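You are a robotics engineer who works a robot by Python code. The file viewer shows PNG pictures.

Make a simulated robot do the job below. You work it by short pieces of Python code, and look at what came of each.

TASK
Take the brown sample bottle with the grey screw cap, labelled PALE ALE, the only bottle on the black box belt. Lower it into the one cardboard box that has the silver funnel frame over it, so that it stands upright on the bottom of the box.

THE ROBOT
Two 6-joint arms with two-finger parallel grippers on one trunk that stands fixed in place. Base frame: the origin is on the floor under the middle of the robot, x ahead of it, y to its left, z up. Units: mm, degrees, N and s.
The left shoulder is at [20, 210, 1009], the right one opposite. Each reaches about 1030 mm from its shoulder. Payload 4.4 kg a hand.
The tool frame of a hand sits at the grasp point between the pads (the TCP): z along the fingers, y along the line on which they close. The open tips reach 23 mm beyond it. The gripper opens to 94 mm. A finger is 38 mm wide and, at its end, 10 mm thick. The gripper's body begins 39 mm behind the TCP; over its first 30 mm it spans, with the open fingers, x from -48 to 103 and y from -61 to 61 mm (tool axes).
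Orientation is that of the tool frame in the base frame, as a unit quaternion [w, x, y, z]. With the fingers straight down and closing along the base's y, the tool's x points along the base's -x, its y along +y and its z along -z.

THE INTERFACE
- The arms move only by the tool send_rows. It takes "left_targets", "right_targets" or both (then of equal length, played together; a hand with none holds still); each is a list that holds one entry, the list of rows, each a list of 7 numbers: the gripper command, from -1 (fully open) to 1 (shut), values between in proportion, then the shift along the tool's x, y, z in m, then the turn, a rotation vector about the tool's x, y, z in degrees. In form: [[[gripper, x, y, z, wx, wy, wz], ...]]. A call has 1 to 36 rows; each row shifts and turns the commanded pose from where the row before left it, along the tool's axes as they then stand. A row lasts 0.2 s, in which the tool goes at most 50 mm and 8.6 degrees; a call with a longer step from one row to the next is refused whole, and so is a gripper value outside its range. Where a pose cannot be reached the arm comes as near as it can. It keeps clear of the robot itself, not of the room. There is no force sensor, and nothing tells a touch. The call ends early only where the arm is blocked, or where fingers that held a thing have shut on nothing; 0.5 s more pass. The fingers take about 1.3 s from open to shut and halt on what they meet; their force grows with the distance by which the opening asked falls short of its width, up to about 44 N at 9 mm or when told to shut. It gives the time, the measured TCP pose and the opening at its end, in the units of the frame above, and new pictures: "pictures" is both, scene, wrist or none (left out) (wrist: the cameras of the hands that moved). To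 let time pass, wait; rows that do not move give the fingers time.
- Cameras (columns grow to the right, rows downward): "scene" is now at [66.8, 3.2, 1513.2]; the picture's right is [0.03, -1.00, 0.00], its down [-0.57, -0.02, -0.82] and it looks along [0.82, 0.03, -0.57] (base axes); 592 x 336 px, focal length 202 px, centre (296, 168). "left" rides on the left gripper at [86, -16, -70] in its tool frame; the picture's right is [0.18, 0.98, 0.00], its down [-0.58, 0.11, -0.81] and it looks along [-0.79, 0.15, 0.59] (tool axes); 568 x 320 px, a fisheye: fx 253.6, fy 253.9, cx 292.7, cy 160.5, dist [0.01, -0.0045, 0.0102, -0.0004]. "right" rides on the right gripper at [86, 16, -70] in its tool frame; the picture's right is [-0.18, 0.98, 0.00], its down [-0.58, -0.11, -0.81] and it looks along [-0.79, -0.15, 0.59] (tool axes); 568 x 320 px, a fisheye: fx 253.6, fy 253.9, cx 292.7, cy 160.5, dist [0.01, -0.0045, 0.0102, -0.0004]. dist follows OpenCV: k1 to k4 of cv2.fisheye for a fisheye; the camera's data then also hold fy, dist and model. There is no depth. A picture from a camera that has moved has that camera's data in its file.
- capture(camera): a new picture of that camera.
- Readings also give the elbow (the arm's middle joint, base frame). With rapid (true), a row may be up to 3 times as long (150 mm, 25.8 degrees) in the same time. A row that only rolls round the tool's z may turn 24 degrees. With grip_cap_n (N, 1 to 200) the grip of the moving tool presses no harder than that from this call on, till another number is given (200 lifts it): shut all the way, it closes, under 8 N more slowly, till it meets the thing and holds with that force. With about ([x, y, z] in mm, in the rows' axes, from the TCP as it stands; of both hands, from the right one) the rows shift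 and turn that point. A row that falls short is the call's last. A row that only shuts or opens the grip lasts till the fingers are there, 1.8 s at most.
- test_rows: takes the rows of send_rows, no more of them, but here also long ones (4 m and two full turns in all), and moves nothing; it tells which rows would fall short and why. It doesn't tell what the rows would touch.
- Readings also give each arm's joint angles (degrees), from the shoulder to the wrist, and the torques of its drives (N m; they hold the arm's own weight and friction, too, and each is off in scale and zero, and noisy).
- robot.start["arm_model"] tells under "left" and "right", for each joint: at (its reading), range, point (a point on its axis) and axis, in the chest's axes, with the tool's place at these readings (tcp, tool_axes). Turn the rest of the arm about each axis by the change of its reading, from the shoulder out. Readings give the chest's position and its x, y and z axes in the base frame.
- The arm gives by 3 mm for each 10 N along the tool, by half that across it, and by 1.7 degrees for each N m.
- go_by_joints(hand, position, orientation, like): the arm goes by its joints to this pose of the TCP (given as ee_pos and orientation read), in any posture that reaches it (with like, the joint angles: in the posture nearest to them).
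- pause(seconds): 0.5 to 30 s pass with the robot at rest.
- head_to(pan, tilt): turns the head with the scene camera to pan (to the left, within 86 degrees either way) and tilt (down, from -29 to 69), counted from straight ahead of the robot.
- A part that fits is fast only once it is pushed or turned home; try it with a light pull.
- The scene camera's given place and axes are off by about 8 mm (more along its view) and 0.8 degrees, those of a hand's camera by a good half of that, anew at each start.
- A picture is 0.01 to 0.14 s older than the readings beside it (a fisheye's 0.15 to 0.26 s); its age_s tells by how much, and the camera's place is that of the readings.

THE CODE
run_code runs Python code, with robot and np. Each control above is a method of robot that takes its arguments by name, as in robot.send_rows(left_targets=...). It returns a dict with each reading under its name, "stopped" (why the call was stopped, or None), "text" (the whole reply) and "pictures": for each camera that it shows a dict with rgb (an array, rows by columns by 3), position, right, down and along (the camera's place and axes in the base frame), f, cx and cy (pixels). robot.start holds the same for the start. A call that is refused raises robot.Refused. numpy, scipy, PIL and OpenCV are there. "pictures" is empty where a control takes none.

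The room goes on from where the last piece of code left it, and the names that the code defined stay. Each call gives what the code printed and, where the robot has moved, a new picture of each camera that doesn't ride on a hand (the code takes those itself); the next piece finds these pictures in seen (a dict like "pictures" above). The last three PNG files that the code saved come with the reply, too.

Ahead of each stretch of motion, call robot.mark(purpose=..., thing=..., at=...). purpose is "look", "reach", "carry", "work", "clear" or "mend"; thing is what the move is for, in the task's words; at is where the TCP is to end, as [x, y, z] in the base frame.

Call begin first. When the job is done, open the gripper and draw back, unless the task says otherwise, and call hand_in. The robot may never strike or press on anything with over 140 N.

Request:
begin()

```text
The code runs in /workdir/runs/start0.
t: 0.0
left_ee_pos: [577.4, 183.3, 1102.9]
left_orientation: [0.0, 0.0, 1.0, 0.0]
left_finger_gap: 93.9
left_joint angles: [-18.6, 24.0, 0.0, 102.2, -21.6, 62.2, 30.2]
left_joint torques: [-5.22, -21.35, -0.68, -11.37, -1.05, -0.09, 0.32]
left_elbow: [236.5, 282.0, 1419.4]
right_ee_pos: [479.4, -226.4, 1058.9]
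right_orientation: [0.001, 0.0, 1.0, 0.0]
right_finger_gap: 93.8
right_joint angles: [-15.6, 14.4, 0.0, 122.9, -25.1, 51.2, 32.9]
right_joint torques: [-7.0, -16.31, 2.54, -7.62, -0.79, 0.03, 0.02]
right_elbow: [171.1, -323.8, 1438.7]
chest position: [0.9, 0.1, 1008.7]
chest axes: [[1.0, 0.0, 0.0], [0.0, 1.0, 0.0], [0.0, 0.0, 1.0]]
head pan, tilt: [1.9, 34.6]
at 0 s; pictures: scene
```

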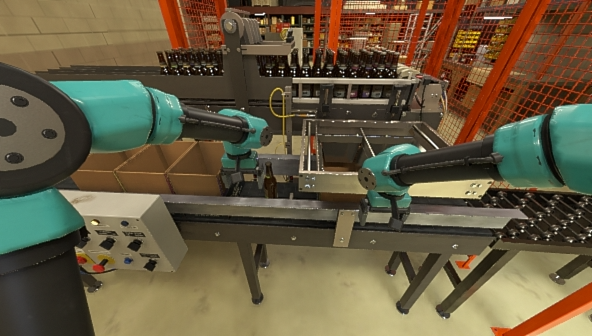

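```python
from PIL import Image
import cv2, json
print(robot.start.keys())
print(robot.start['arm_model'])
P={}
for c in ['scene','left','right']:
    r=robot.capture(camera=c)
    p=r['pictures'][c]; P[c]=p
    print(c,{k:v for k,v in p.items() if k!='rgb'})
    Image.fromarray(p['rgb']).resize((p['rgb'].shape[1]*3,p['rgb'].shape[0]*3),Image.LANCZOS).save(c+'.png')
```

```text
dict_keys(['stopped', 'text', 't', 'left_ee_pos', 'left_orientation', 'left_finger_gap', 'left_joint angles', 'left_joint torques', 'left_elbow', 'right_ee_pos', 'right_orientation', 'right_finger_gap', 'right_joint angles', 'right_joint torques', 'right_elbow', 'chest position', 'chest axes', 'head pan, tilt', 'pictures', 'arm_model'])
{'left': {'at': [-18.6, 23.99, 0.0, 102.16, -21.58, 62.22, 30.16], 'range': [[-129.0, 129.0], [-84.0, 118.0], [0.0, 0.0], [2.0, 147.0], [-164.0, 164.0], [-115.0, 115.0], [-172.0, 172.0]], 'point': [[20.0, 148.4, -167.7], [20.0, 209.6, 0.0], [74.1, 236.5, 126.6], [235.7, 282.2, 410.5], [349.3, 233.6, 389.1], [577.6, 182.8, 271.8], [577.6, 182.8, 201.8]], 'axis': [[0.0, 0.3429, 0.9394], [0.319, 0.8903, -0.325], [0.0, 0.0, 0.0], [0.319, 0.8903, -0.325], [-0.7653, 0.4443, 0.4658], [0.5023, 0.8647, 0.0005], [-0.0006, -0.0003, 1.0]], 'slides': [False, False, False, False, False, False, False], 'tcp': [577.7, 182.9, 94.8], 'tool_axes': [[-1.0, -0.0001, -0.0006], [-0.0001, 1.0, 0.0003], [0.0006, 0.0003, -1.0]]}, 'right': {'at': [-15.61, 14.39, 0.0, 122.87, -25.09, 51.15, 32.94], 'range': [[-129.0, 129.0], [-84.0, 118.0], [0.0, 0.0], [2.0, 147.0], [-164.0, 164.0], [-115.0, 115.0], [-172.0, 172.0]], 'point': [[20.0, -148.4, -167.7], [20.0, -209.6, 0.0], [53.6, -247.4, 130.9], [170.2, -322.0, 430.3], [276.6, -273.8, 384.9], [479.7, -226.4, 226.9], [479.7, -226.4, 156.9]], 'axis':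 [[0.0, 0.3429, -0.9394], [-0.2691, 0.9047, 0.3303], [0.0, 0.0, 0.0], [-0.2691, 0.9047, 0.3303], [0.6536, 0.4234, -0.6273], [-0.5437, 0.8393, 0.0], [0.0, -0.0001, -1.0]], 'slides': [False, False, False, False, False, False, False], 'tcp': [479.7, -226.4, 49.9], 'tool_axes': [[-1.0, 0.0, 0.0], [0.0, 1.0, -0.0001], [0.0, -0.0001, -1.0]]}}
scene {'position': array([  66.8,    3.2, 1513.2]), 'right': array([ 0.0331, -0.9995,  0.    ]), 'down': array([-0.5675, -0.0188, -0.8232]), 'along': array([ 0.8227,  0.0272, -0.5678]), 'f': 202.2, 'cx': 296.0, 'cy': 168.0, 'age_s': 0.03}
left {'position': array([ 491.9,  165.9, 1173.2]), 'right': array([-0.1839,  0.9829, -0.0022]), 'down': array([0.5798, 0.1103, 0.8073]), 'along': array([ 0.7937,  0.1472, -0.5902]), 'f': 253.6, 'cx': 292.7, 'cy': 160.5, 'fy': 253.9, 'dist': array([ 0.01  , -0.0045,  0.0102, -0.0004]), 'model': 'fisheye', 'age_s': 0.235}
right {'position': array([ 391.3, -210.2, 1127.7]), 'right': array([ 1.835e-01,  9.830e-01, -7.000e-04]), 'down': array([ 0.583 , -0.1082,  0.8053]), 'along': array([ 0.7915, -0.1482, -0.5929]), 'f': 253.6, 'cx': 292.7, 'cy': 160.5, 'fy': 253.9, 'dist': array([ 0.01  , -0.0045,  0.0102, -0.0004]), 'model': 'fisheye', 'age_s': 0.168}
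at 0 s; pictures: scene.png, left.png, right.png
```

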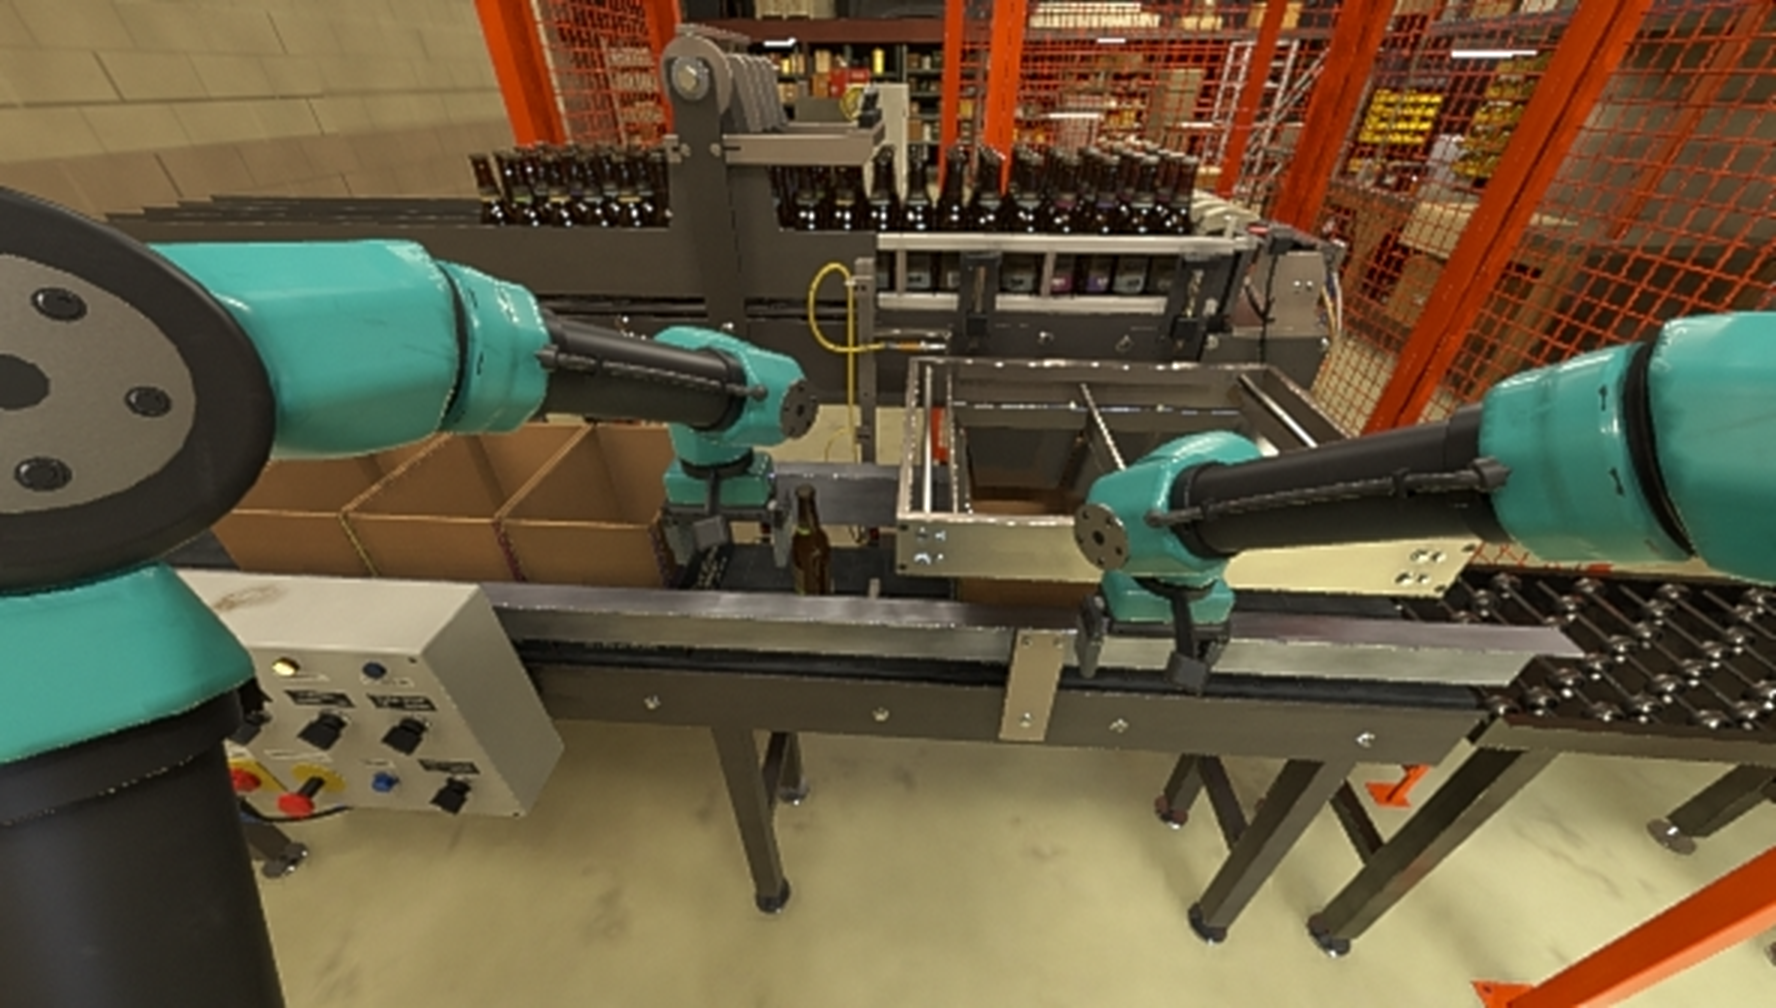

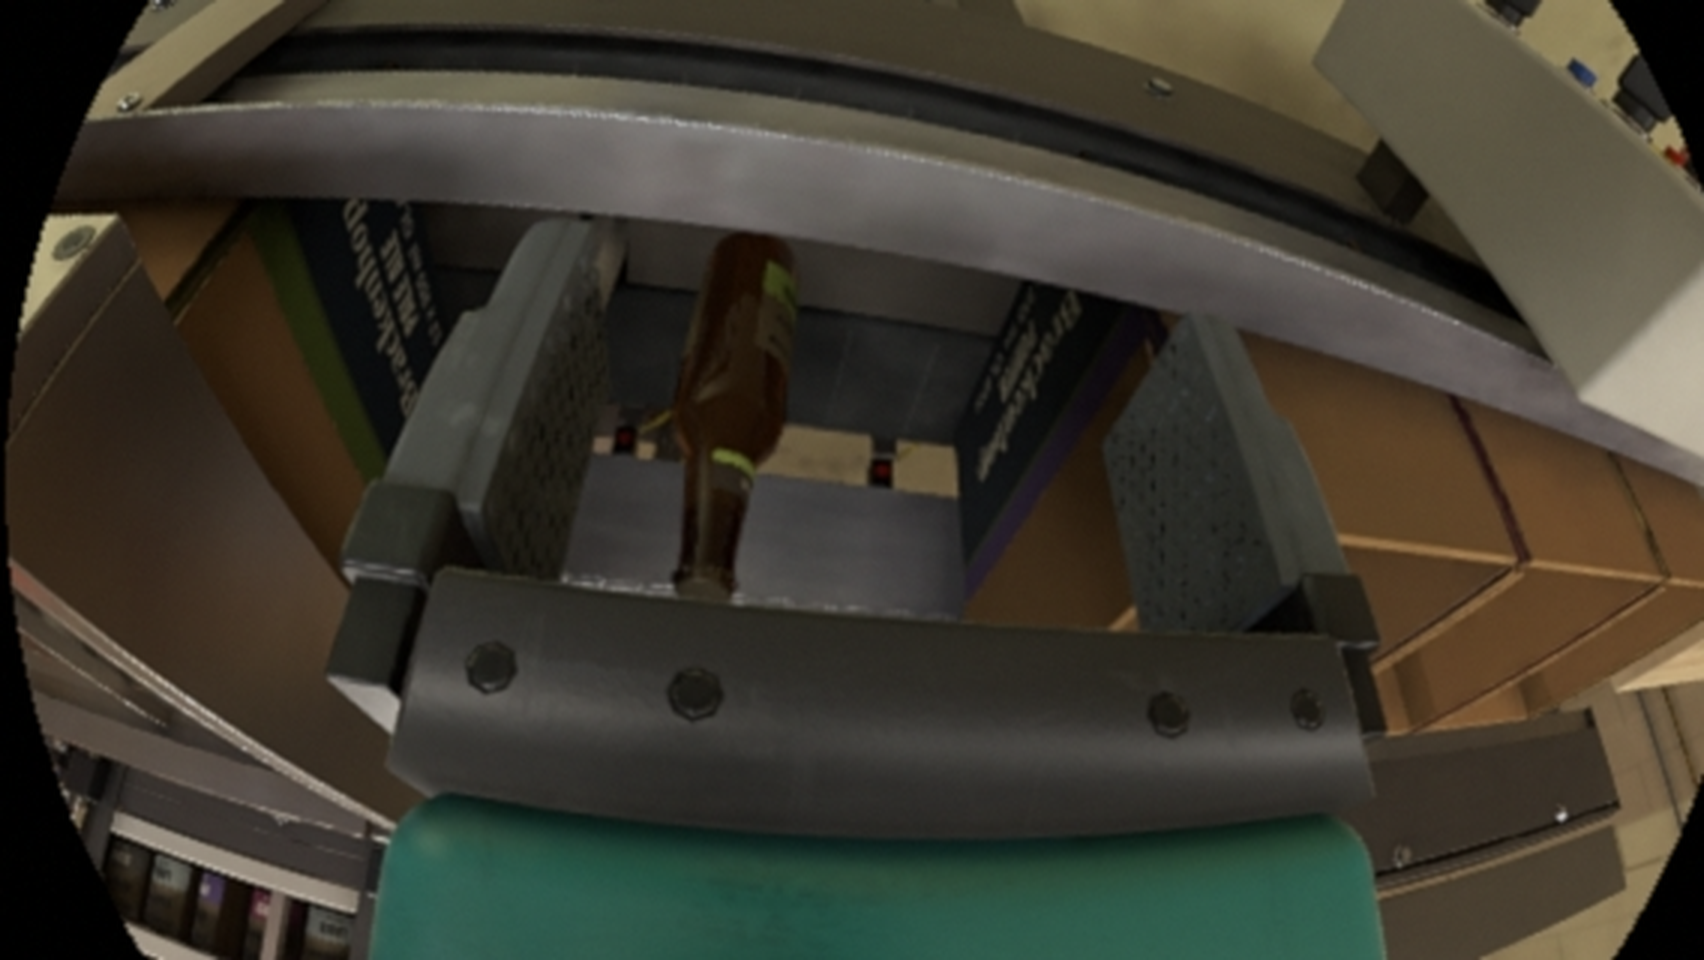

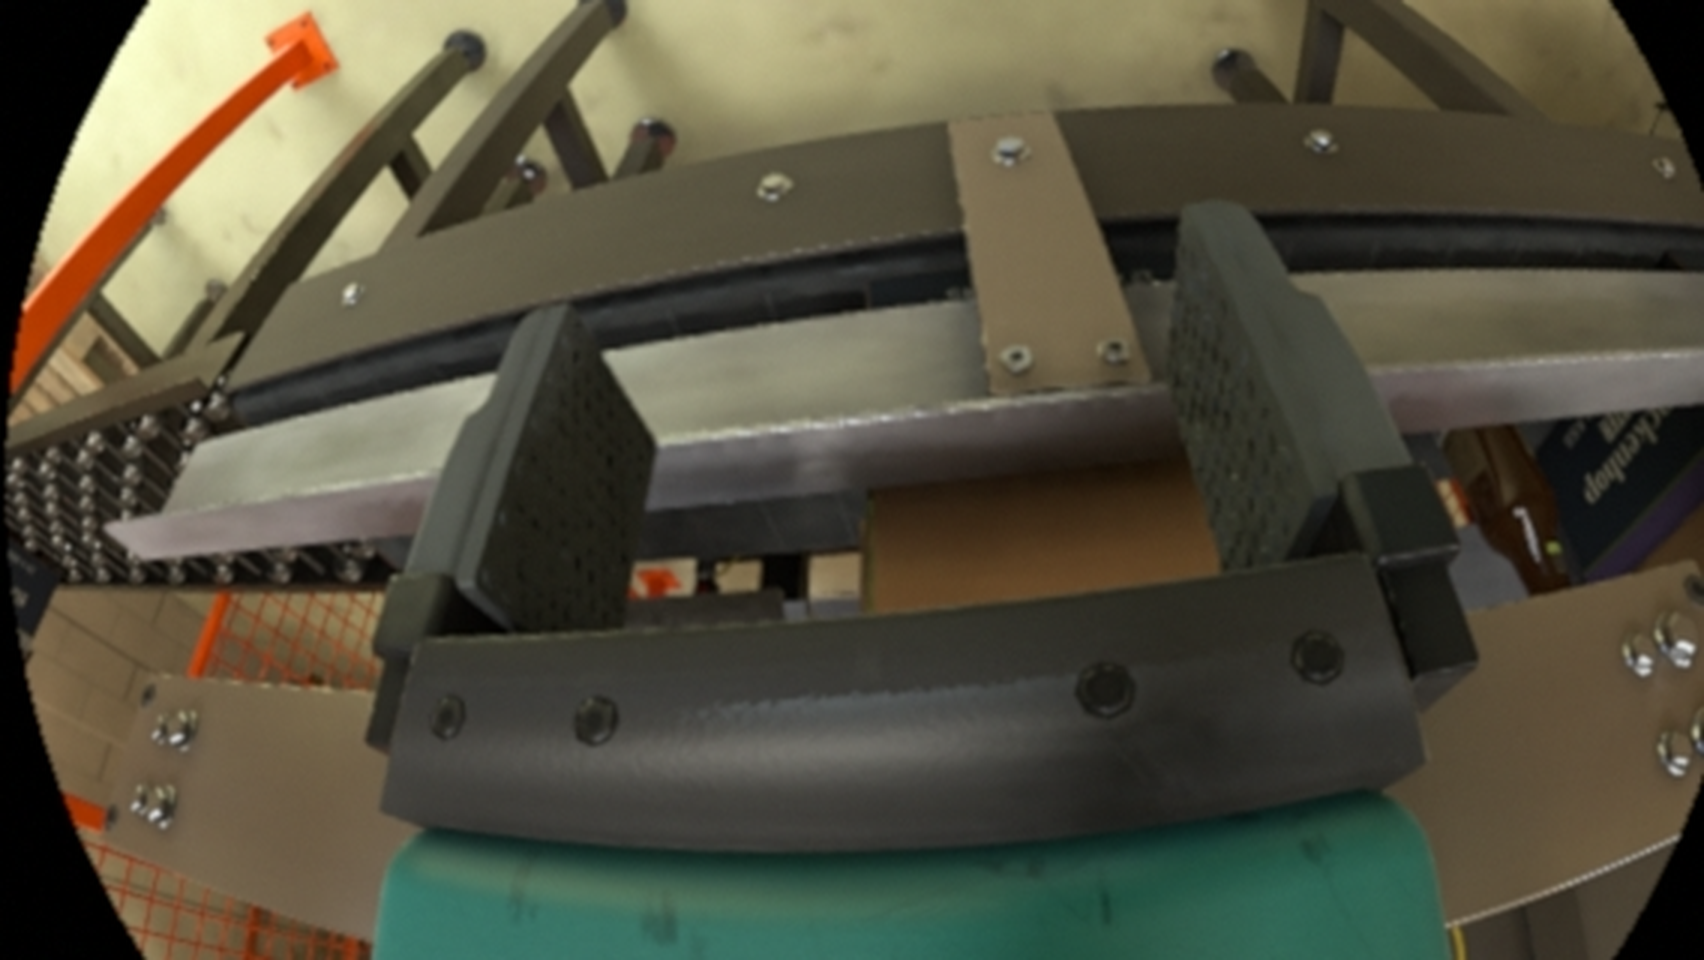

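```python
def avg(cam,n=6):
    ps=[robot.capture(camera=cam)['pictures'][cam] for _ in range(n)]
    p=dict(ps[-1]); p['rgb']=np.mean([q['rgb'].astype(float) for q in ps],0).clip(0,255).astype(np.uint8); return p
def ray(p,u,v):
    if p.get('model')=='fisheye':
        K=np.array([[p['f'],0,p['cx']],[0,p['fy'],p['cy']],[0,0,1.]])
        x=(u-p['cx'])/p['f']; y=(v-p['cy'])/p['fy']; td=np.hypot(x,y); t=td; k=p['dist']
        for _ in range(20): t=td/(1+k[0]*t**2+k[1]*t**4+k[2]*t**6+k[3]*t**8)
        s=np.sin(t)/max(td,1e-9); d=x*s*p['right']+y*s*p['down']+np.cos(t)*p['along']
    else:
        d=(u-p['cx'])/p['f']*p['right']+(v-p['cy'])/p['f']*p['down']+p['along']
    return np.array(p['position'],float),d/np.linalg.norm(d)
def proj(p,X):
    d=np.array(X,float)-p['position']; x,y,z=d@p['right'],d@p['down'],d@p['along']
    if p.get('model')=='fisheye':
        r=np.hypot(x,y); t=np.arctan2(r,z); k=p['dist']; td=t*(1+k[0]*t**2+k[1]*t**4+k[2]*t**6+k[3]*t**8)
        return np.array([p['cx']+p['f']*td*x/r,p['cy']+p['fy']*td*y/r])
    return np.array([p['cx']+p['f']*x/z,p['cy']+p['f']*y/z])
def tri(obs):
    A=np.zeros((3,3));b=np.zeros(3); rs=[ray(*o) for o in obs]
    for o,d in rs:
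        M=np.eye(3)-np.outer(d,d);A+=M;b+=M@o
    X=np.linalg.solve(A,b)
    return X.round(1),[round(float(np.linalg.norm(np.cross(X-o,d))),1) for o,d in rs]
def onplane(p,u,v,ax,val):
    o,d=ray(p,u,v); return (o+d*(val-o[ax])/d[ax]).round(1)
from PIL import ImageDraw
def crop(p,x0,y0,x1,y1,s,name,gamma=1.0,pts=None,step=10):
    a=(255*(p['rgb'][y0:y1,x0:x1]/255.)**gamma).astype(np.uint8)
    im=Image.fromarray(a).resize(((x1-x0)*s,(y1-y0)*s),Image.BICUBIC)
    d=ImageDraw.Draw(im)
    for x in range((x0//step+1)*step,x1,step):
        X=(x-x0+.5)*s; d.line([X,0,X,8],fill='cyan'); d.text((X+2,8),str(x),fill='cyan')
    for y in range((y0//step+1)*step,y1,step):
        Y=(y-y0+.5)*s; d.line([0,Y,8,Y],fill='cyan'); d.text((10,Y-4),str(y),fill='cyan')
    for q in (pts if pts is not None else []):
        X=(q[0]-x0+.5)*s;Y=(q[1]-y0+.5)*s; d.ellipse([X-2,Y-2,X+2,Y+2],fill='lime')
    im.save(name)
S0=avg('scene');L0=avg('left');R0=avg('right')
crop(S0,285,105,505,225,8,'a.png',0.75)
crop(S0,235,145,315,215,14,'b.png',0.7)
crop(L0,190,60,310,220,7,'c.png',0.6)
```

```text
at 0 s; pictures: a.png, b.png, c.png
```

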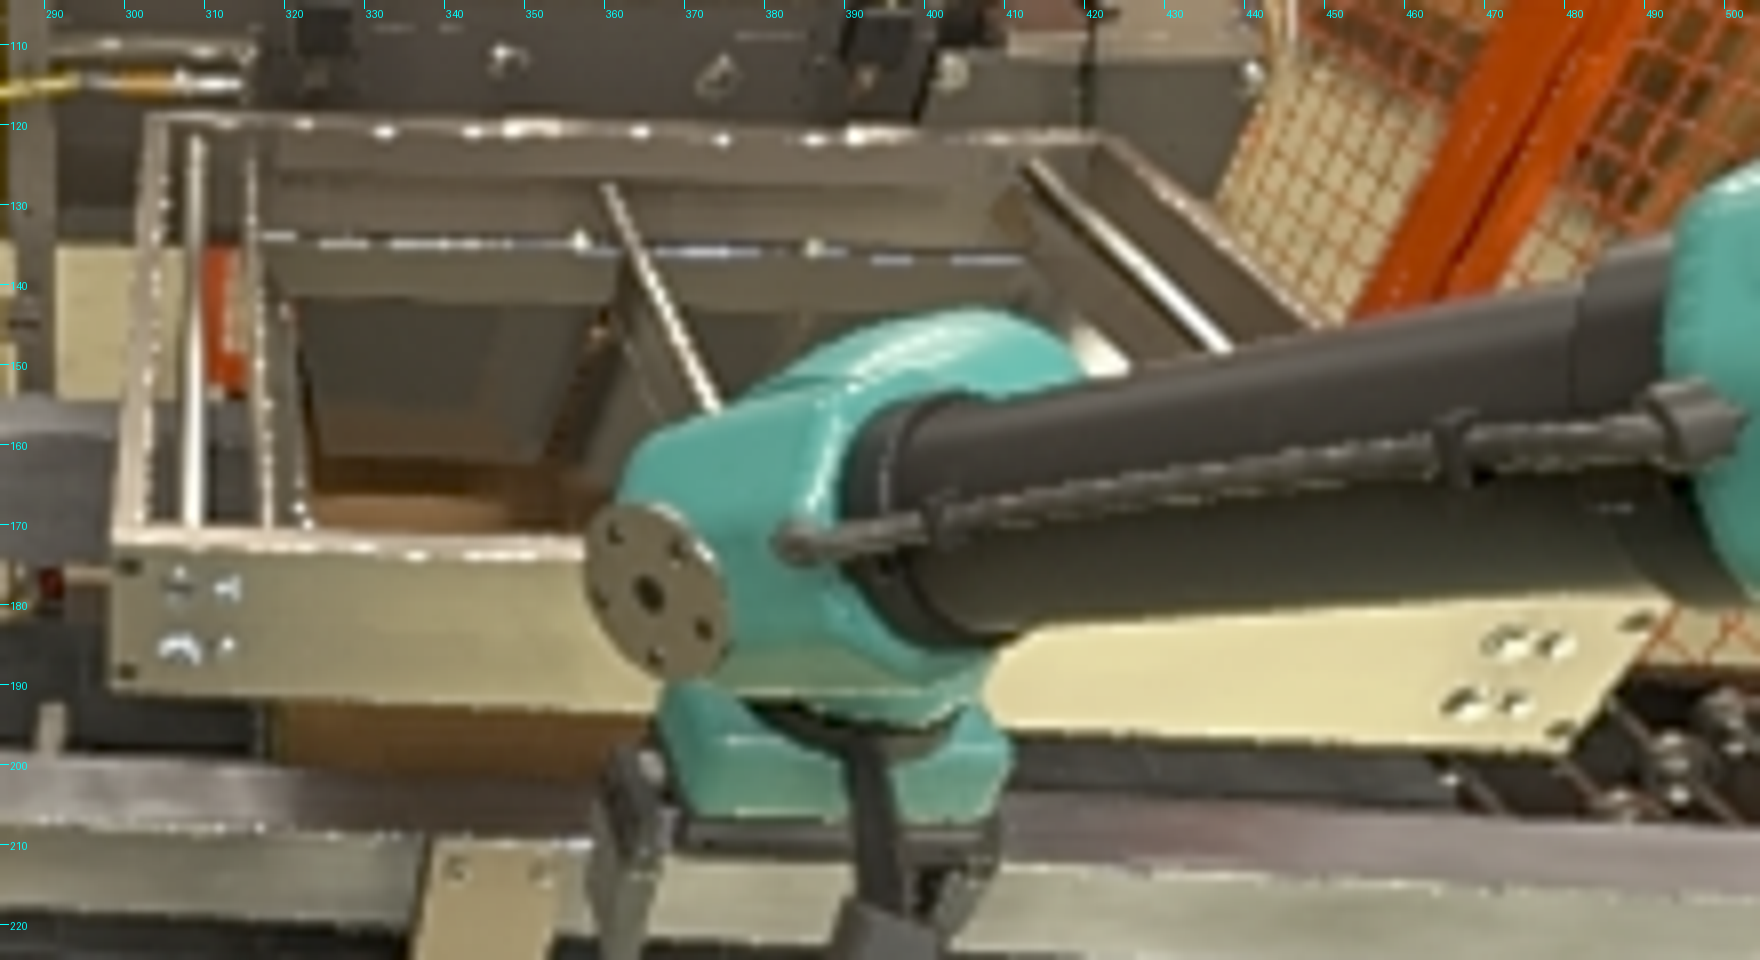

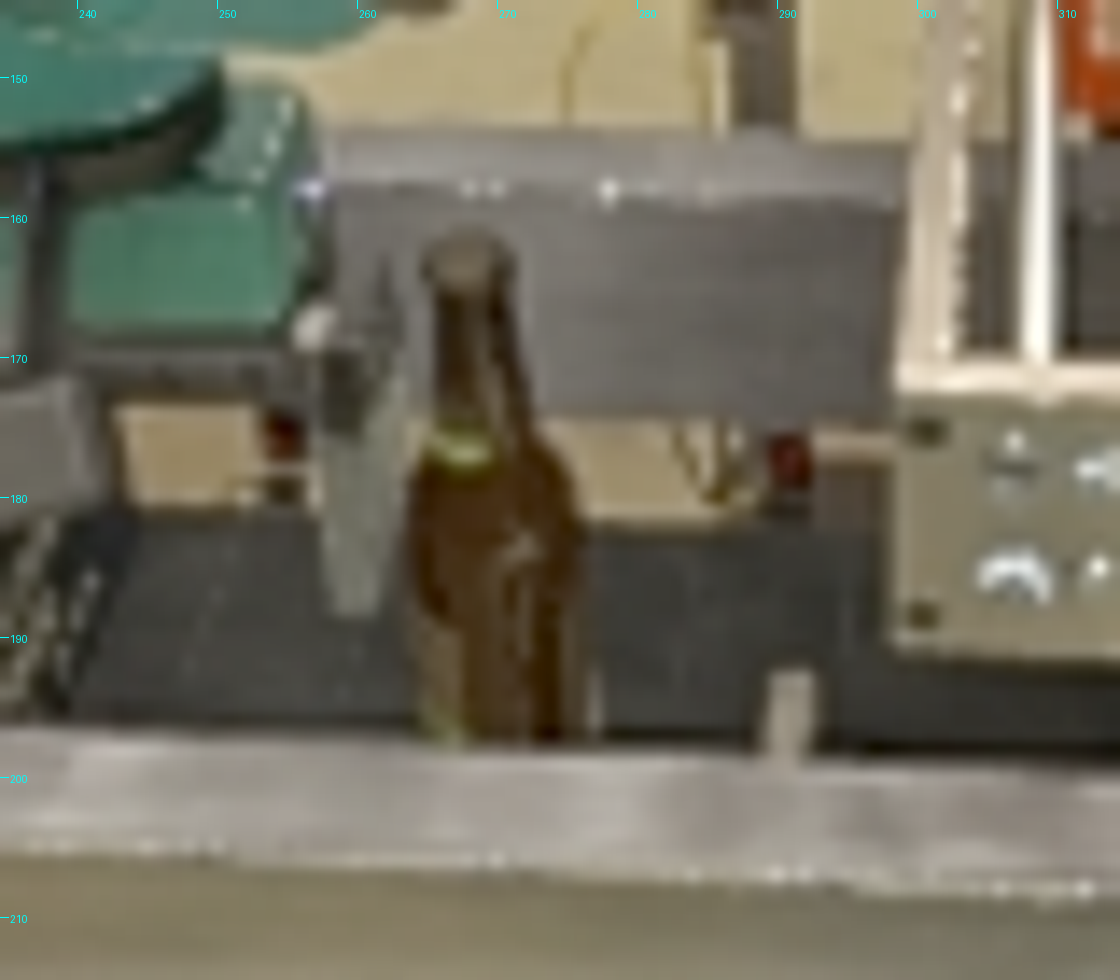

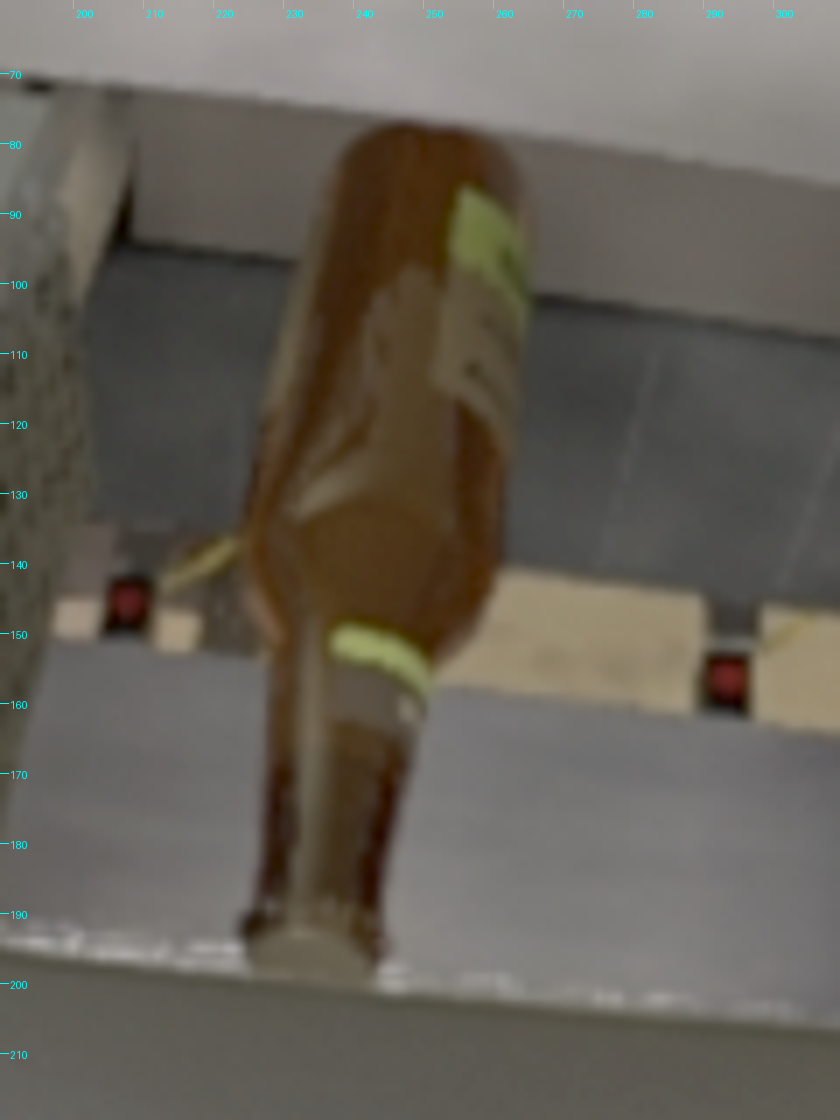

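```python
print('cap',tri([(S0,267.8,163.3),(L0,234,197)]))
print('neck label',tri([(S0,267.3,176.7),(L0,244,152.5)]),tri([(S0,267.3,176.7),(L0,244,152.5),(R0,518,182.5)]))
print('red1',tri([(S0,290.7,177.5),(L0,207.8,145.6)]))
print('red2',tri([(S0,254.7,175.5),(L0,293.3,156.4)]))
crop(R0,440,110,568,320,6,'a.png',0.6)
crop(R0,0,170,140,320,7,'b.png',0.7)
crop(L0,0,0,200,320,4,'c.png',0.6)
```

```text
cap (array([ 791.6,  146.5, 1027.3]), [6.9, 6.9])
neck label (array([758.1, 150.6, 979.5]), [6.6, 6.6]) (array([778.7, 153.1, 958.6]), [11.0, 4.5, 8.5])
red1 (array([925.8,  60.6, 847.2]), [8.7, 8.7])
red2 (array([823. , 225.8, 931.2]), [10.3, 10.3])
at 0 s; pictures: a.png, b.png, c.png
```

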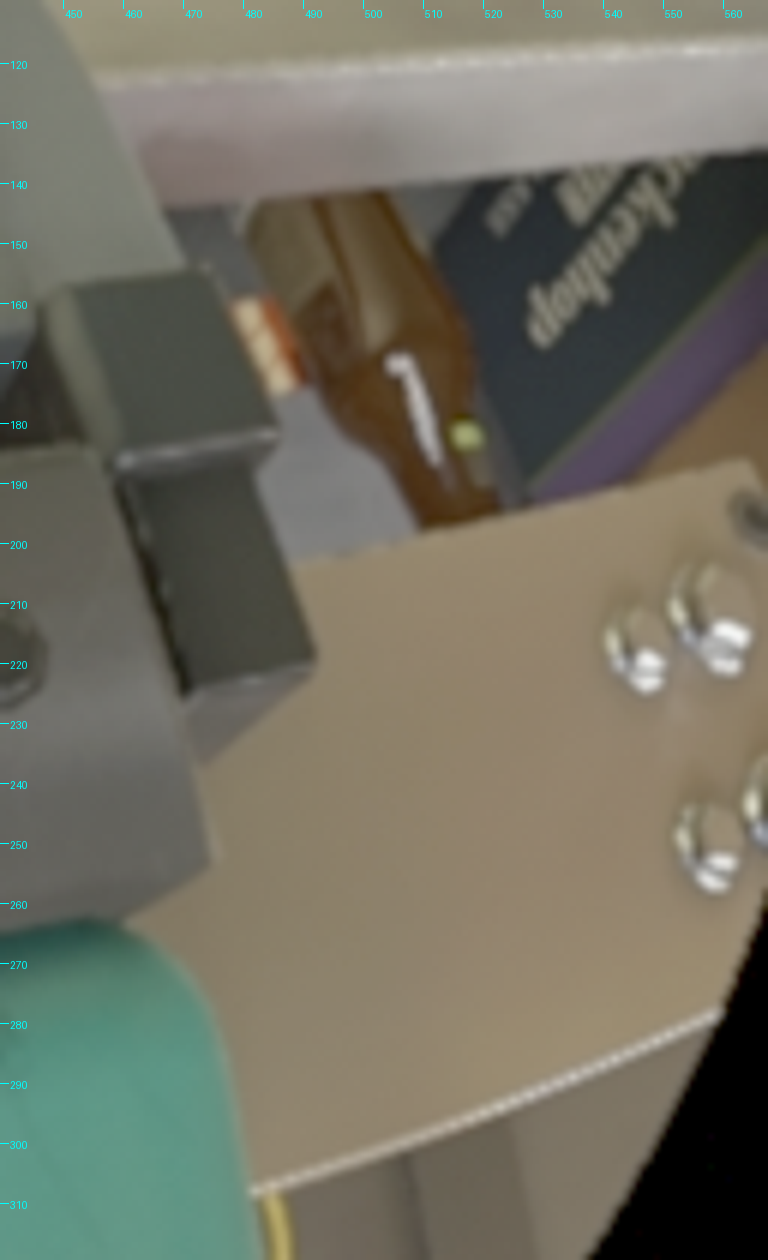

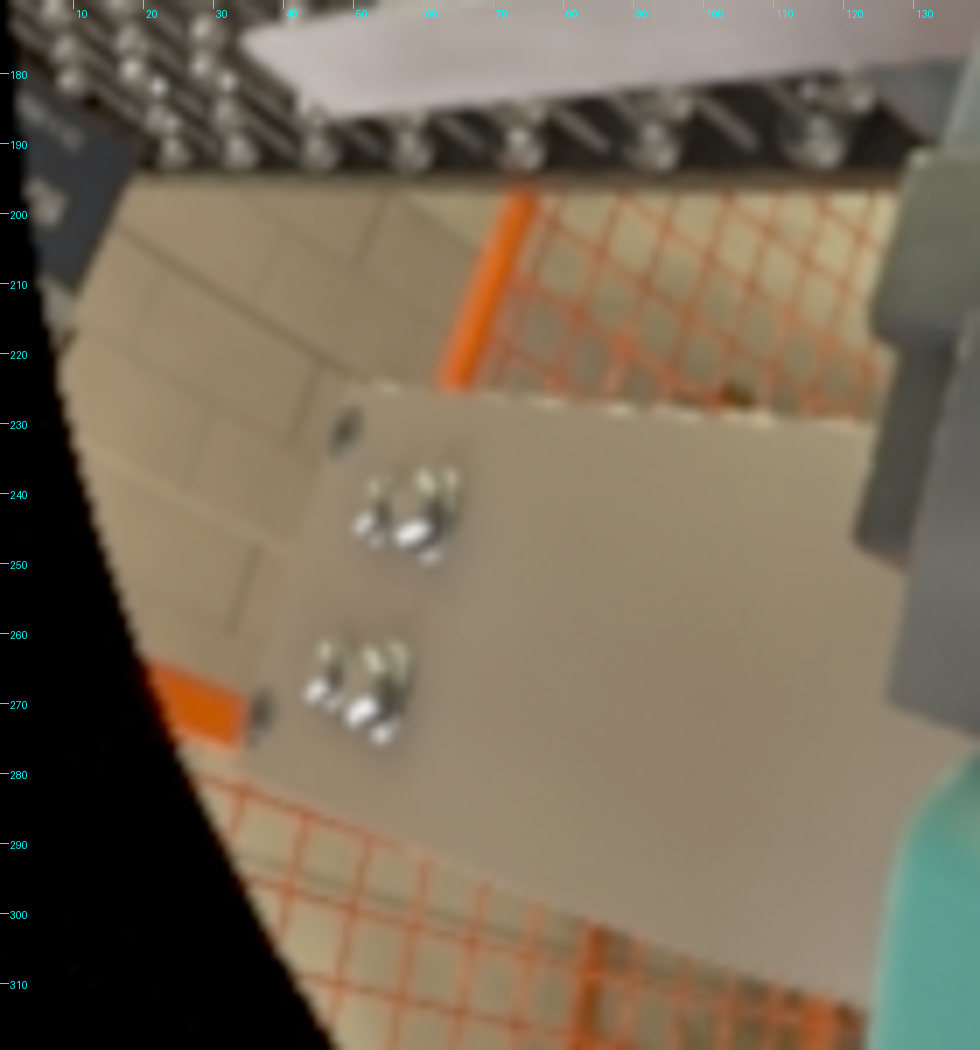

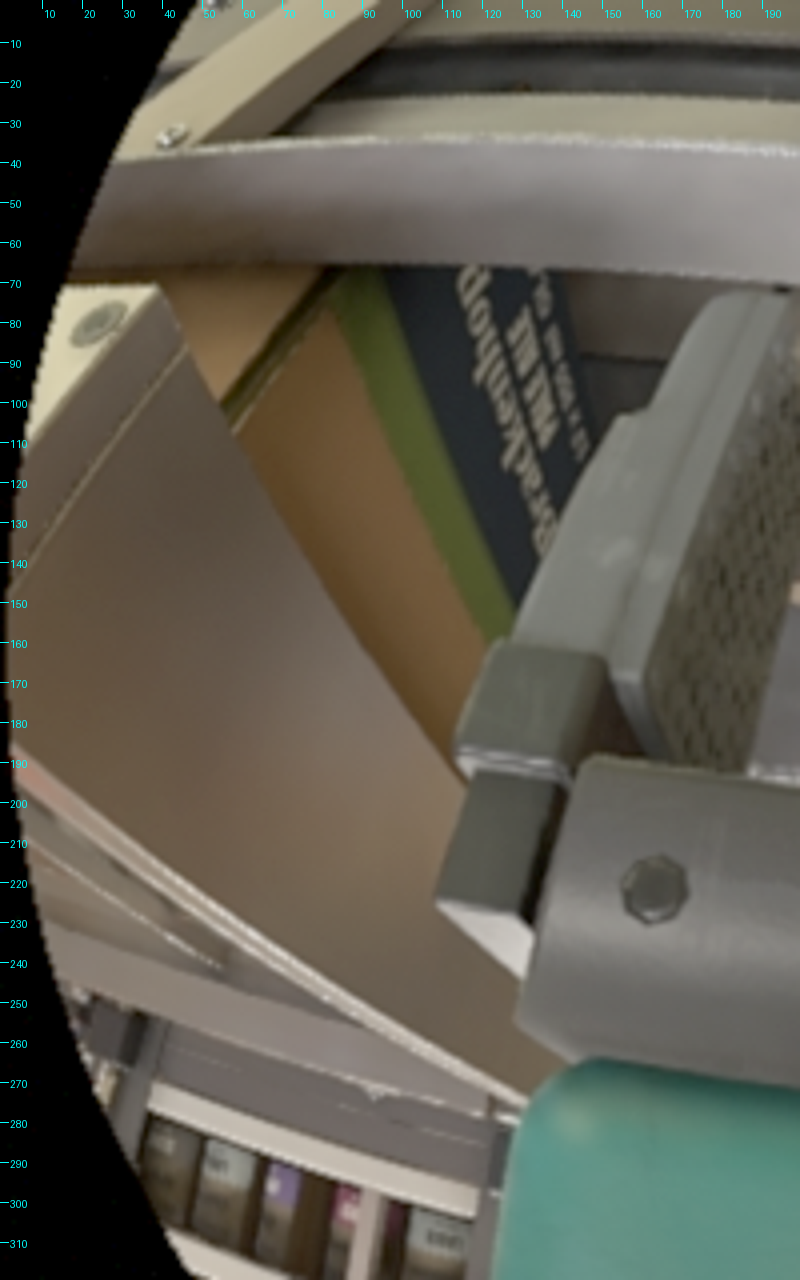

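```python
pts={
'lb screw':[(S0,300.4,188.4),(R0,564.5,196),(L0,23.5,80)],
'rb screw':[(S0,479.5,195.5),(R0,48.8,231)],
'rt screw':[(S0,489.3,182.2),(R0,36.7,271.8)],
'lb corner':[(S0,298.4,190.6),(R0,564,186),(L0,38.5,71)],
'b1':[(S0,217.3,233.7),(R0,554.2,55.2),(L0,385.7,28.7)],
'b2':[(S0,293.2,237.7),(R0,439.8,47)],
'b3':[(S0,341.6,239.7),(R0,336.4,50.2),(L0,53,0)],
'b4':[(S0,372.8,241.3),(R0,257.8,61.8)],
'b5':[(S0,455.2,246.1),(R0,116.8,97.8)],
'b6':[(S0,341.5,213),(R0,371,117),(L0,42.3,33.6)],
'b7':[(S0,352,213.5),(R0,338.4,119.3)],
}
for k,o in pts.items(): print(k,tri(o), tri(o[1:]) if len(o)==3 else '')
crop(S0,190,190,480,270,6,'a.png',0.7)
```

```text
lb screw (array([ 569.5,    6.6, 1076.6]), [7.4, 7.1, 1.1]) (array([ 566.8,    6.6, 1073.8]), [3.4, 3.4])
rb screw (array([ 563.3, -566. , 1073.7]), [3.5, 3.5]) 
rt screw (array([ 563.1, -565.9, 1129.7]), [2.1, 2.1]) 
lb corner (array([ 569.9,   13.1, 1066.7]), [7.3, 7.1, 0.8]) (array([ 567.3,   13.1, 1064. ]), [3.5, 3.5])
b1 (array([647.3, 381.9, 720.3]), [12.7, 9.8, 5.9]) (array([643.6, 378. , 716.3]), [4.8, 4.8])
b2 (array([639.2,  33.3, 720.9]), [8.8, 8.8]) 
b3 (array([ 573.1, -176.5,  835.8]), [18.9, 15.4, 23.9]) (array([ 576.2, -187.5,  837.5]), [17.3, 17.3])
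b4 (array([ 578.1, -293.5,  804.7]), [4.5, 4.5]) 
b5 (array([ 616.8, -669.2,  729.8]), [6.2, 6.2]) 
b6 (array([ 614.6, -155.5,  917.5]), [7.7, 7.3, 0.5]) (array([ 612.3, -156.1,  914.1]), [3.4, 3.4])
b7 (array([ 616.4, -196. ,  914.2]), [7.7, 7.7])
at 0 s; pictures: a.png
```

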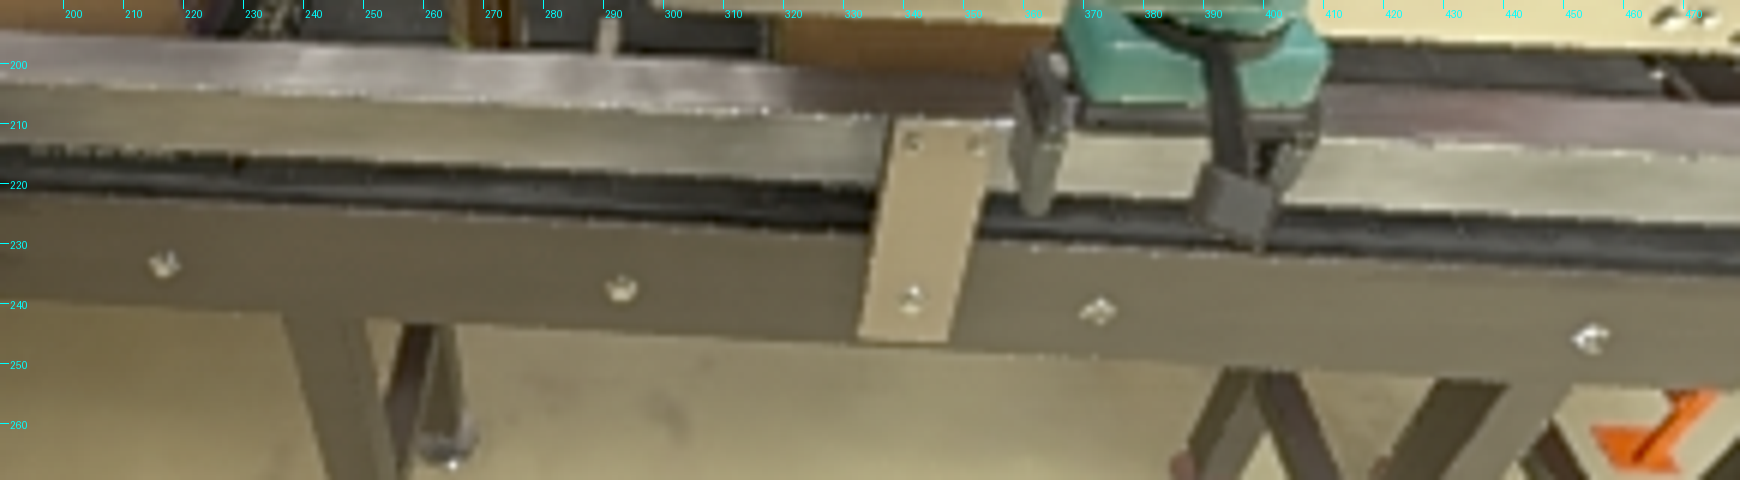

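```python
from scipy.spatial.transform import Rotation as Rot
from scipy.optimize import least_squares
AM=robot.start['arm_model']; CH=np.array(robot.start['chest position'])
def fk(h,q):
    m=AM[h]; R=np.eye(3); t=np.zeros(3); P=[];A=[]
    for i in range(7):
        p=np.array(m['point'][i]);a=np.array(m['axis'][i])
        P.append(R@p+t+CH);A.append(R@a)
        if np.linalg.norm(a)>0:
            Ri=Rot.from_rotvec(a/np.linalg.norm(a)*np.radians(q[i]-m['at'][i])).as_matrix()
            t=t+R@(p-Ri@p); R=R@Ri
    return R@np.array(m['tcp'])+t+CH, R@np.array(m['tool_axes']).T, np.array(P),np.array(A)
def ik(h,pos,R,q0):
    idx=[0,1,3,4,5,6]; rg=np.array(AM[h]['range'])[idx]
    def f(x):
        q=np.zeros(7);q[idx]=x; p,Rr,_,_=fk(h,q)
        return np.r_[p-pos,300*Rot.from_matrix(Rr@R.T).as_rotvec()]
    s=least_squares(f,np.clip(np.array(q0)[idx],rg[:,0]+.01,rg[:,1]-.01),bounds=(rg[:,0],rg[:,1]))
    q=np.zeros(7);q[idx]=s.x; return q,np.linalg.norm(s.fun)
ov=[]
for h in ['left','right']:
    p,R,Pj,A=fk(h,AM[h]['at'])
    w=Pj[4]+A[4]*((Pj[5]-Pj[4])@A[4])
    print(h,Pj.round(),w.round())
    ch=[Pj[3],Pj[4],w,Pj[5],p]
    for a,b in zip(ch,ch[1:]):
        for s in np.linspace(0,1,15): ov.append(proj(S0,a+(b-a)*s))
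    for sy in (-52,52):
        for sx in (-19,19): ov.append(proj(S0,p+R@[sx,sy,23]))
    ov.append(proj(S0,P[h]['position']))
crop(S0,330,90,592,250,6,'a.png',0.7,ov)
crop(S0,30,60,292,220,6,'b.png',0.7,ov)
```

```text
left [[  21.  148.  841.]
 [  21.  210. 1009.]
 [  75.  237. 1135.]
 [ 237.  282. 1419.]
 [ 350.  234. 1398.]
 [ 578.  183. 1280.]
 [ 578.  183. 1210.]] [ 543.  122. 1280.]
right [[  21. -148.  841.]
 [  21. -210. 1009.]
 [  54. -247. 1140.]
 [ 171. -322. 1439.]
 [ 278. -274. 1394.]
 [ 481. -226. 1236.]
 [ 481. -226. 1166.]] [ 442. -167. 1236.]
at 0 s; pictures: a.png, b.png
```

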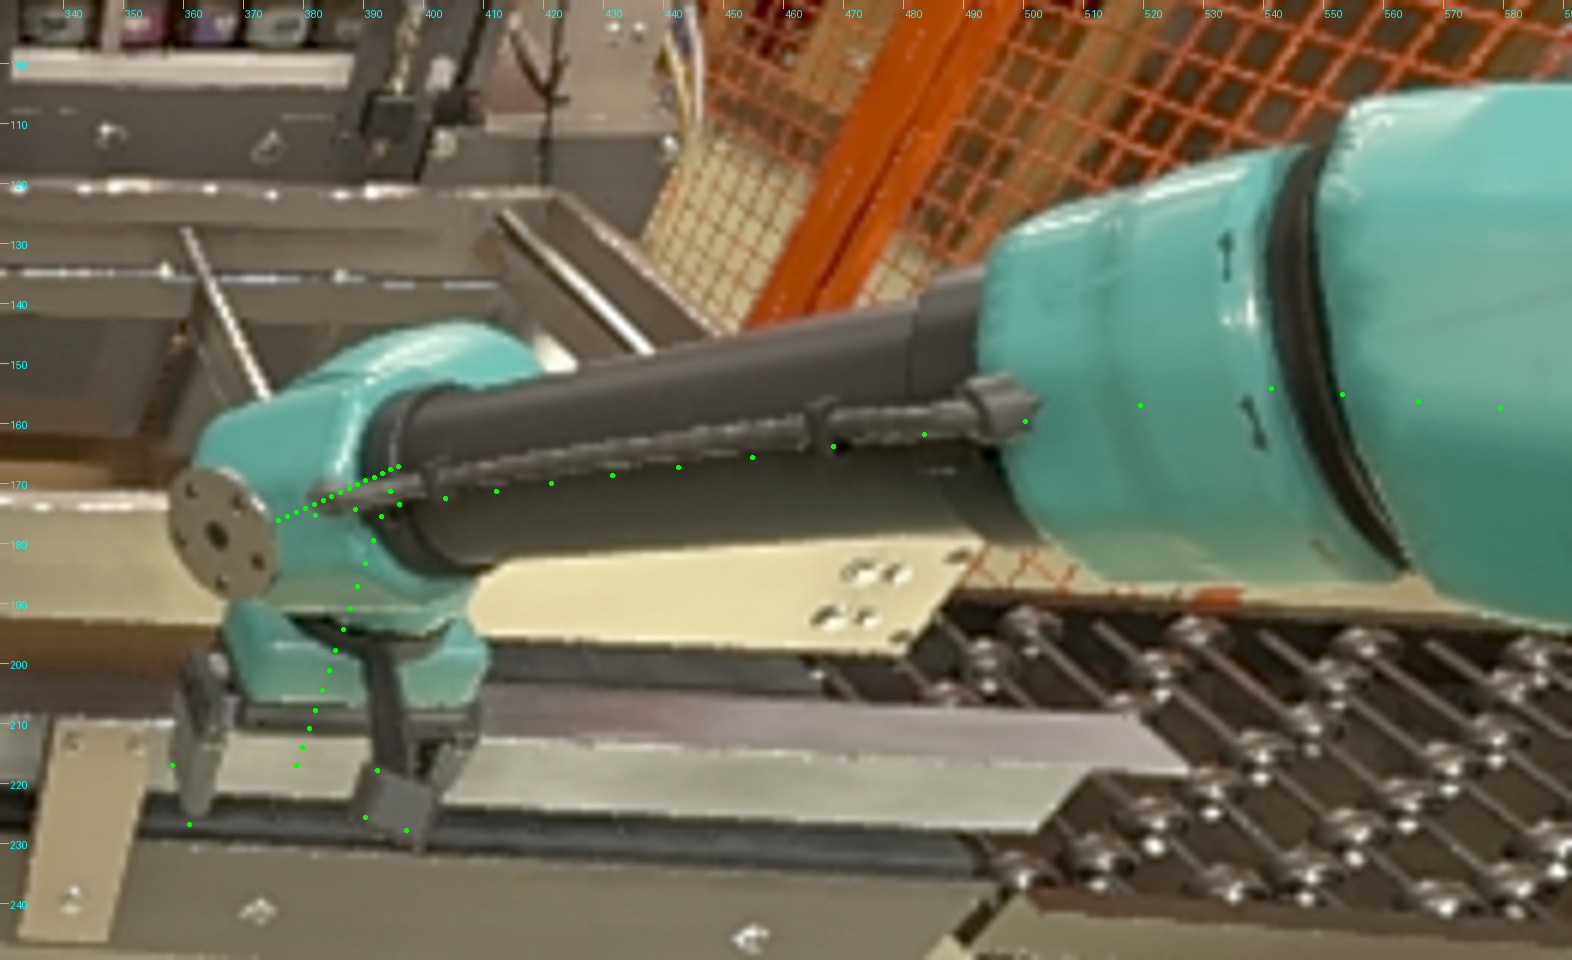

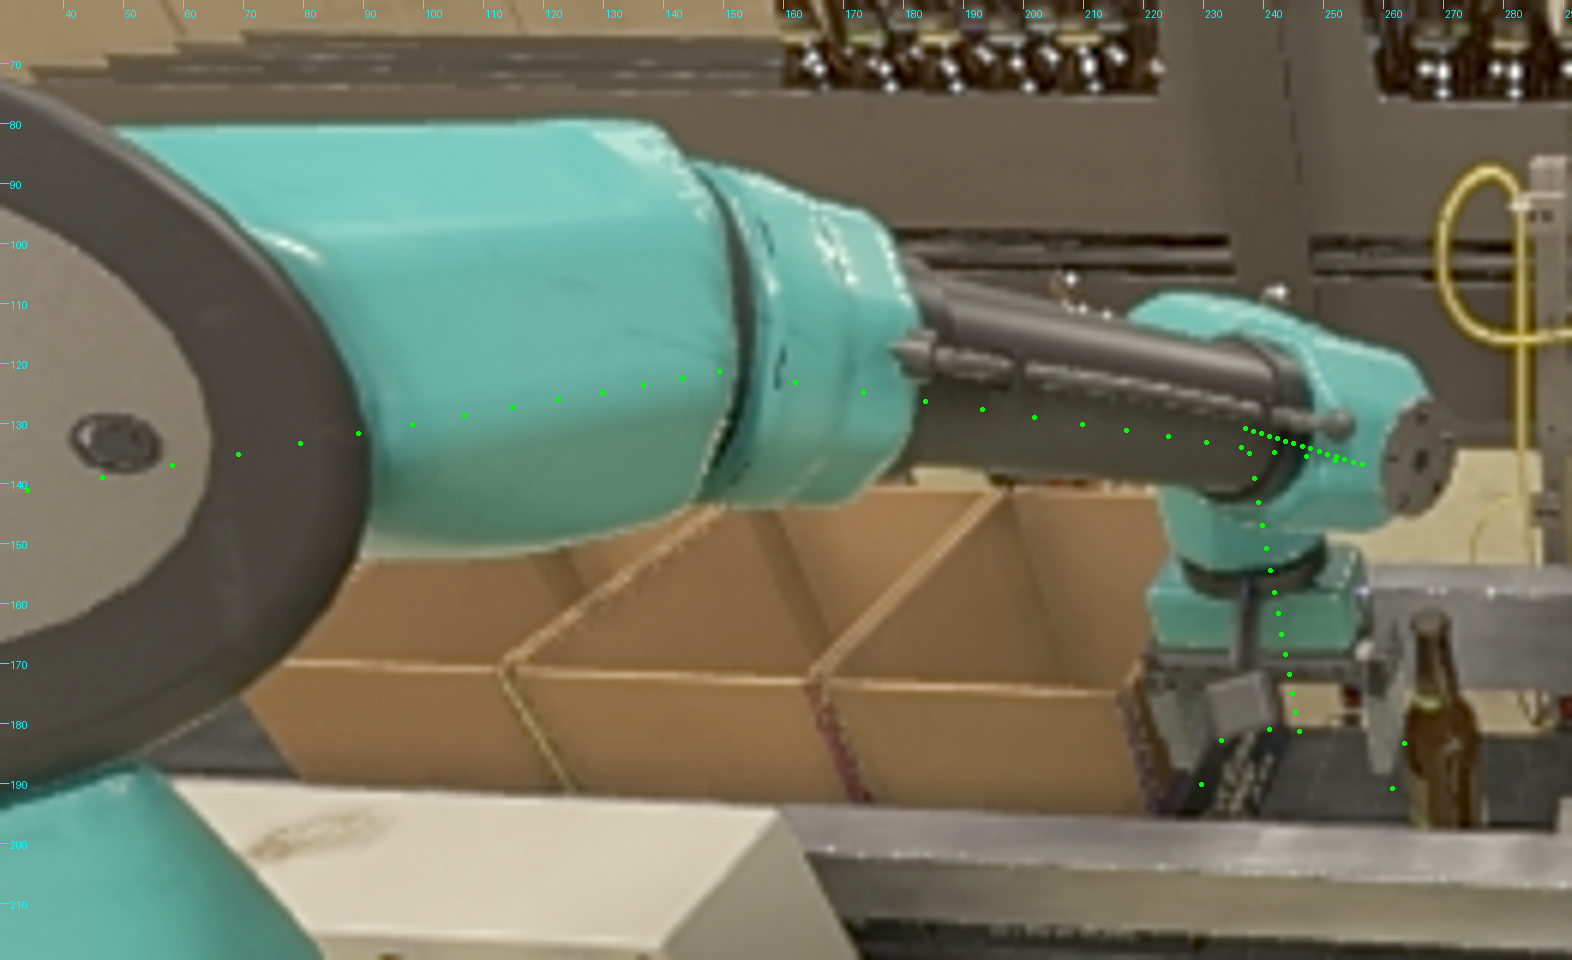

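```python
S0['cam']='scene';L0['cam']='left';R0['cam']='right'
def corr(p,c):
    B=np.array([p['right'],p['down'],p['along']]).T
    B2=B@Rot.from_rotvec(np.radians(c[3:])).as_matrix()
    q=dict(p);q['position']=p['position']+B@c[:3];q['right'],q['down'],q['along']=B2.T;return q
cams=['scene','left','right']
sig=np.array([[5,5,8,.55,.55,.55],[3,3,4.5,.3,.3,.3],[3,3,4.5,.3,.3,.3]])
def ba(pts,extra=None):
    names=list(pts);X0=np.array([tri(pts[n])[0] for n in names])
    def f(x):
        C=dict(zip(cams,x[:18].reshape(3,6)));X=dict(zip(names,x[18:].reshape(-1,3)))
        r=[(x[:18]/sig.ravel())]
        for n in names:
            for p,u,v in pts[n]: r.append((proj(corr(p,C[p['cam']]),X[n])-[u,v])/0.6)
        if extra: r.append(np.array(extra(X,C)))
        return np.concatenate(r)
    s=least_squares(f,np.r_[np.zeros(18),X0.ravel()],loss='soft_l1')
    C=dict(zip(cams,s.x[:18].reshape(3,6)));X=dict(zip(names,s.x[18:].reshape(-1,3)))
    for c in cams: print(c,C[c].round(2))
    for n in names: print(n,X[n].round(1),[ (proj(corr(p,C[p['cam']]),X[n])-[u,v]).round(1).tolist() for p,u,v in pts[n]])
    return C,X
pts['b3']=pts['b3'][:2]
pts['cap']=[(S0,267.8,163.3),(L0,234,197)]
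pts['red1']=[(S0,290.7,177.5),(L0,207.8,145.6)]
pts['red2']=[(S0,254.7,175.5),(L0,293.3,156.4)]
def extra(X,C):
    r=[X['lb screw'][2]-X['rb screw'][2],*(X['rb screw'][:2]-X['rt screw'][:2]),X['b6'][2]-X['b7'][2],X['red1'][2]-X['red2'][2]]
    r+=[X[k][2]-X['b1'][2] for k in ['b2','b4','b5']]
    return r
C,X=ba(pts,extra)
Sc=corr(S0,C['scene']);Lc=corr(L0,C['left']);Rc=corr(R0,C['right'])
zt=X['rt screw'][2]+10
print('top',zt)
for n,uv in dict(nl=(298.5,172.3),fl=(302.5,118.6),fr=(422.5,121),div_f=(360.3,127.5),div_n=(374,156),lw_f=(315.8,125),lw_n=(318,170)).items(): print(n,onplane(Sc,*uv,2,zt))
print('bottle base near',onplane(Lc,250,77,0,X['cap'][0]-32))
```

```text
scene [-0.29  0.95  8.45 -0.92  0.12 -0.12]
left [ 2.4  -1.35 -2.34 -0.15  0.24  0.19]
right [-1.61  2.47  1.37 -0.03 -0.04  0.36]
lb screw [ 567.9    4.4 1073.7] [[-0.0, 0.0], [0.0, 0.2], [-0.0, -0.0]]
rb screw [ 554.  -553.3 1074. ] [[0.1, 0.1], [0.2, -0.1]]
rt screw [ 554.2 -553.2 1128.6] [[-0.0, -0.3], [-0.2, -0.1]]
lb corner [ 568.5   11.3 1063.7] [[-0.2, -0.1], [-0.1, 0.0], [-0.0, -0.0]]
b1 [646.8 383.5 715.2] [[0.3, -0.1], [-0.1, -0.1], [0.2, 0.0]]
b2 [637.9  32.1 715.1] [[0.1, -0.1], [0.1, -0.1]]
b3 [ 611.4 -178.1  748. ] [[-0.0, -0.1], [-0.0, -0.0]]
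b4 [ 628.7 -322.2  715.2] [[-0.4, 0.4], [-0.1, 0.1]]
b5 [ 619.2 -679.4  715.2] [[-0.1, -0.0], [-0.1, 0.0]]
b6 [ 613.9 -157.   912.3] [[0.1, 0.0], [0.0, -0.1], [0.0, 0.1]]
b7 [ 611.9 -197.1  912.2] [[0.2, 0.2], [0.1, 0.1]]
cap [ 784.2  146.7 1023.2] [[-0.2, -0.3], [-0.0, -0.1]]
red1 [942.2  59.4 822.2] [[-0.1, 0.1], [-0.0, 0.0]]
red2 [948.1 257.  822.2] [[0.2, 0.6], [0.1, 0.2]]
top 1138.573351761642
nl [ 567.8   11.1 1138.6]
fl [ 997.4    1.7 1138.6]
fr [ 990.4 -560.  1138.6]
div_f [ 905.5 -251.9 1138.6]
div_n [ 670.8 -245.9 1138.6]
lw_f [ 924.7  -58.3 1138.6]
lw_n [ 581.9  -49.  1138.6]
bottle base near [752.2 143.3 809.9]
at 0 s; pictures: none, as the robot has not moved
```

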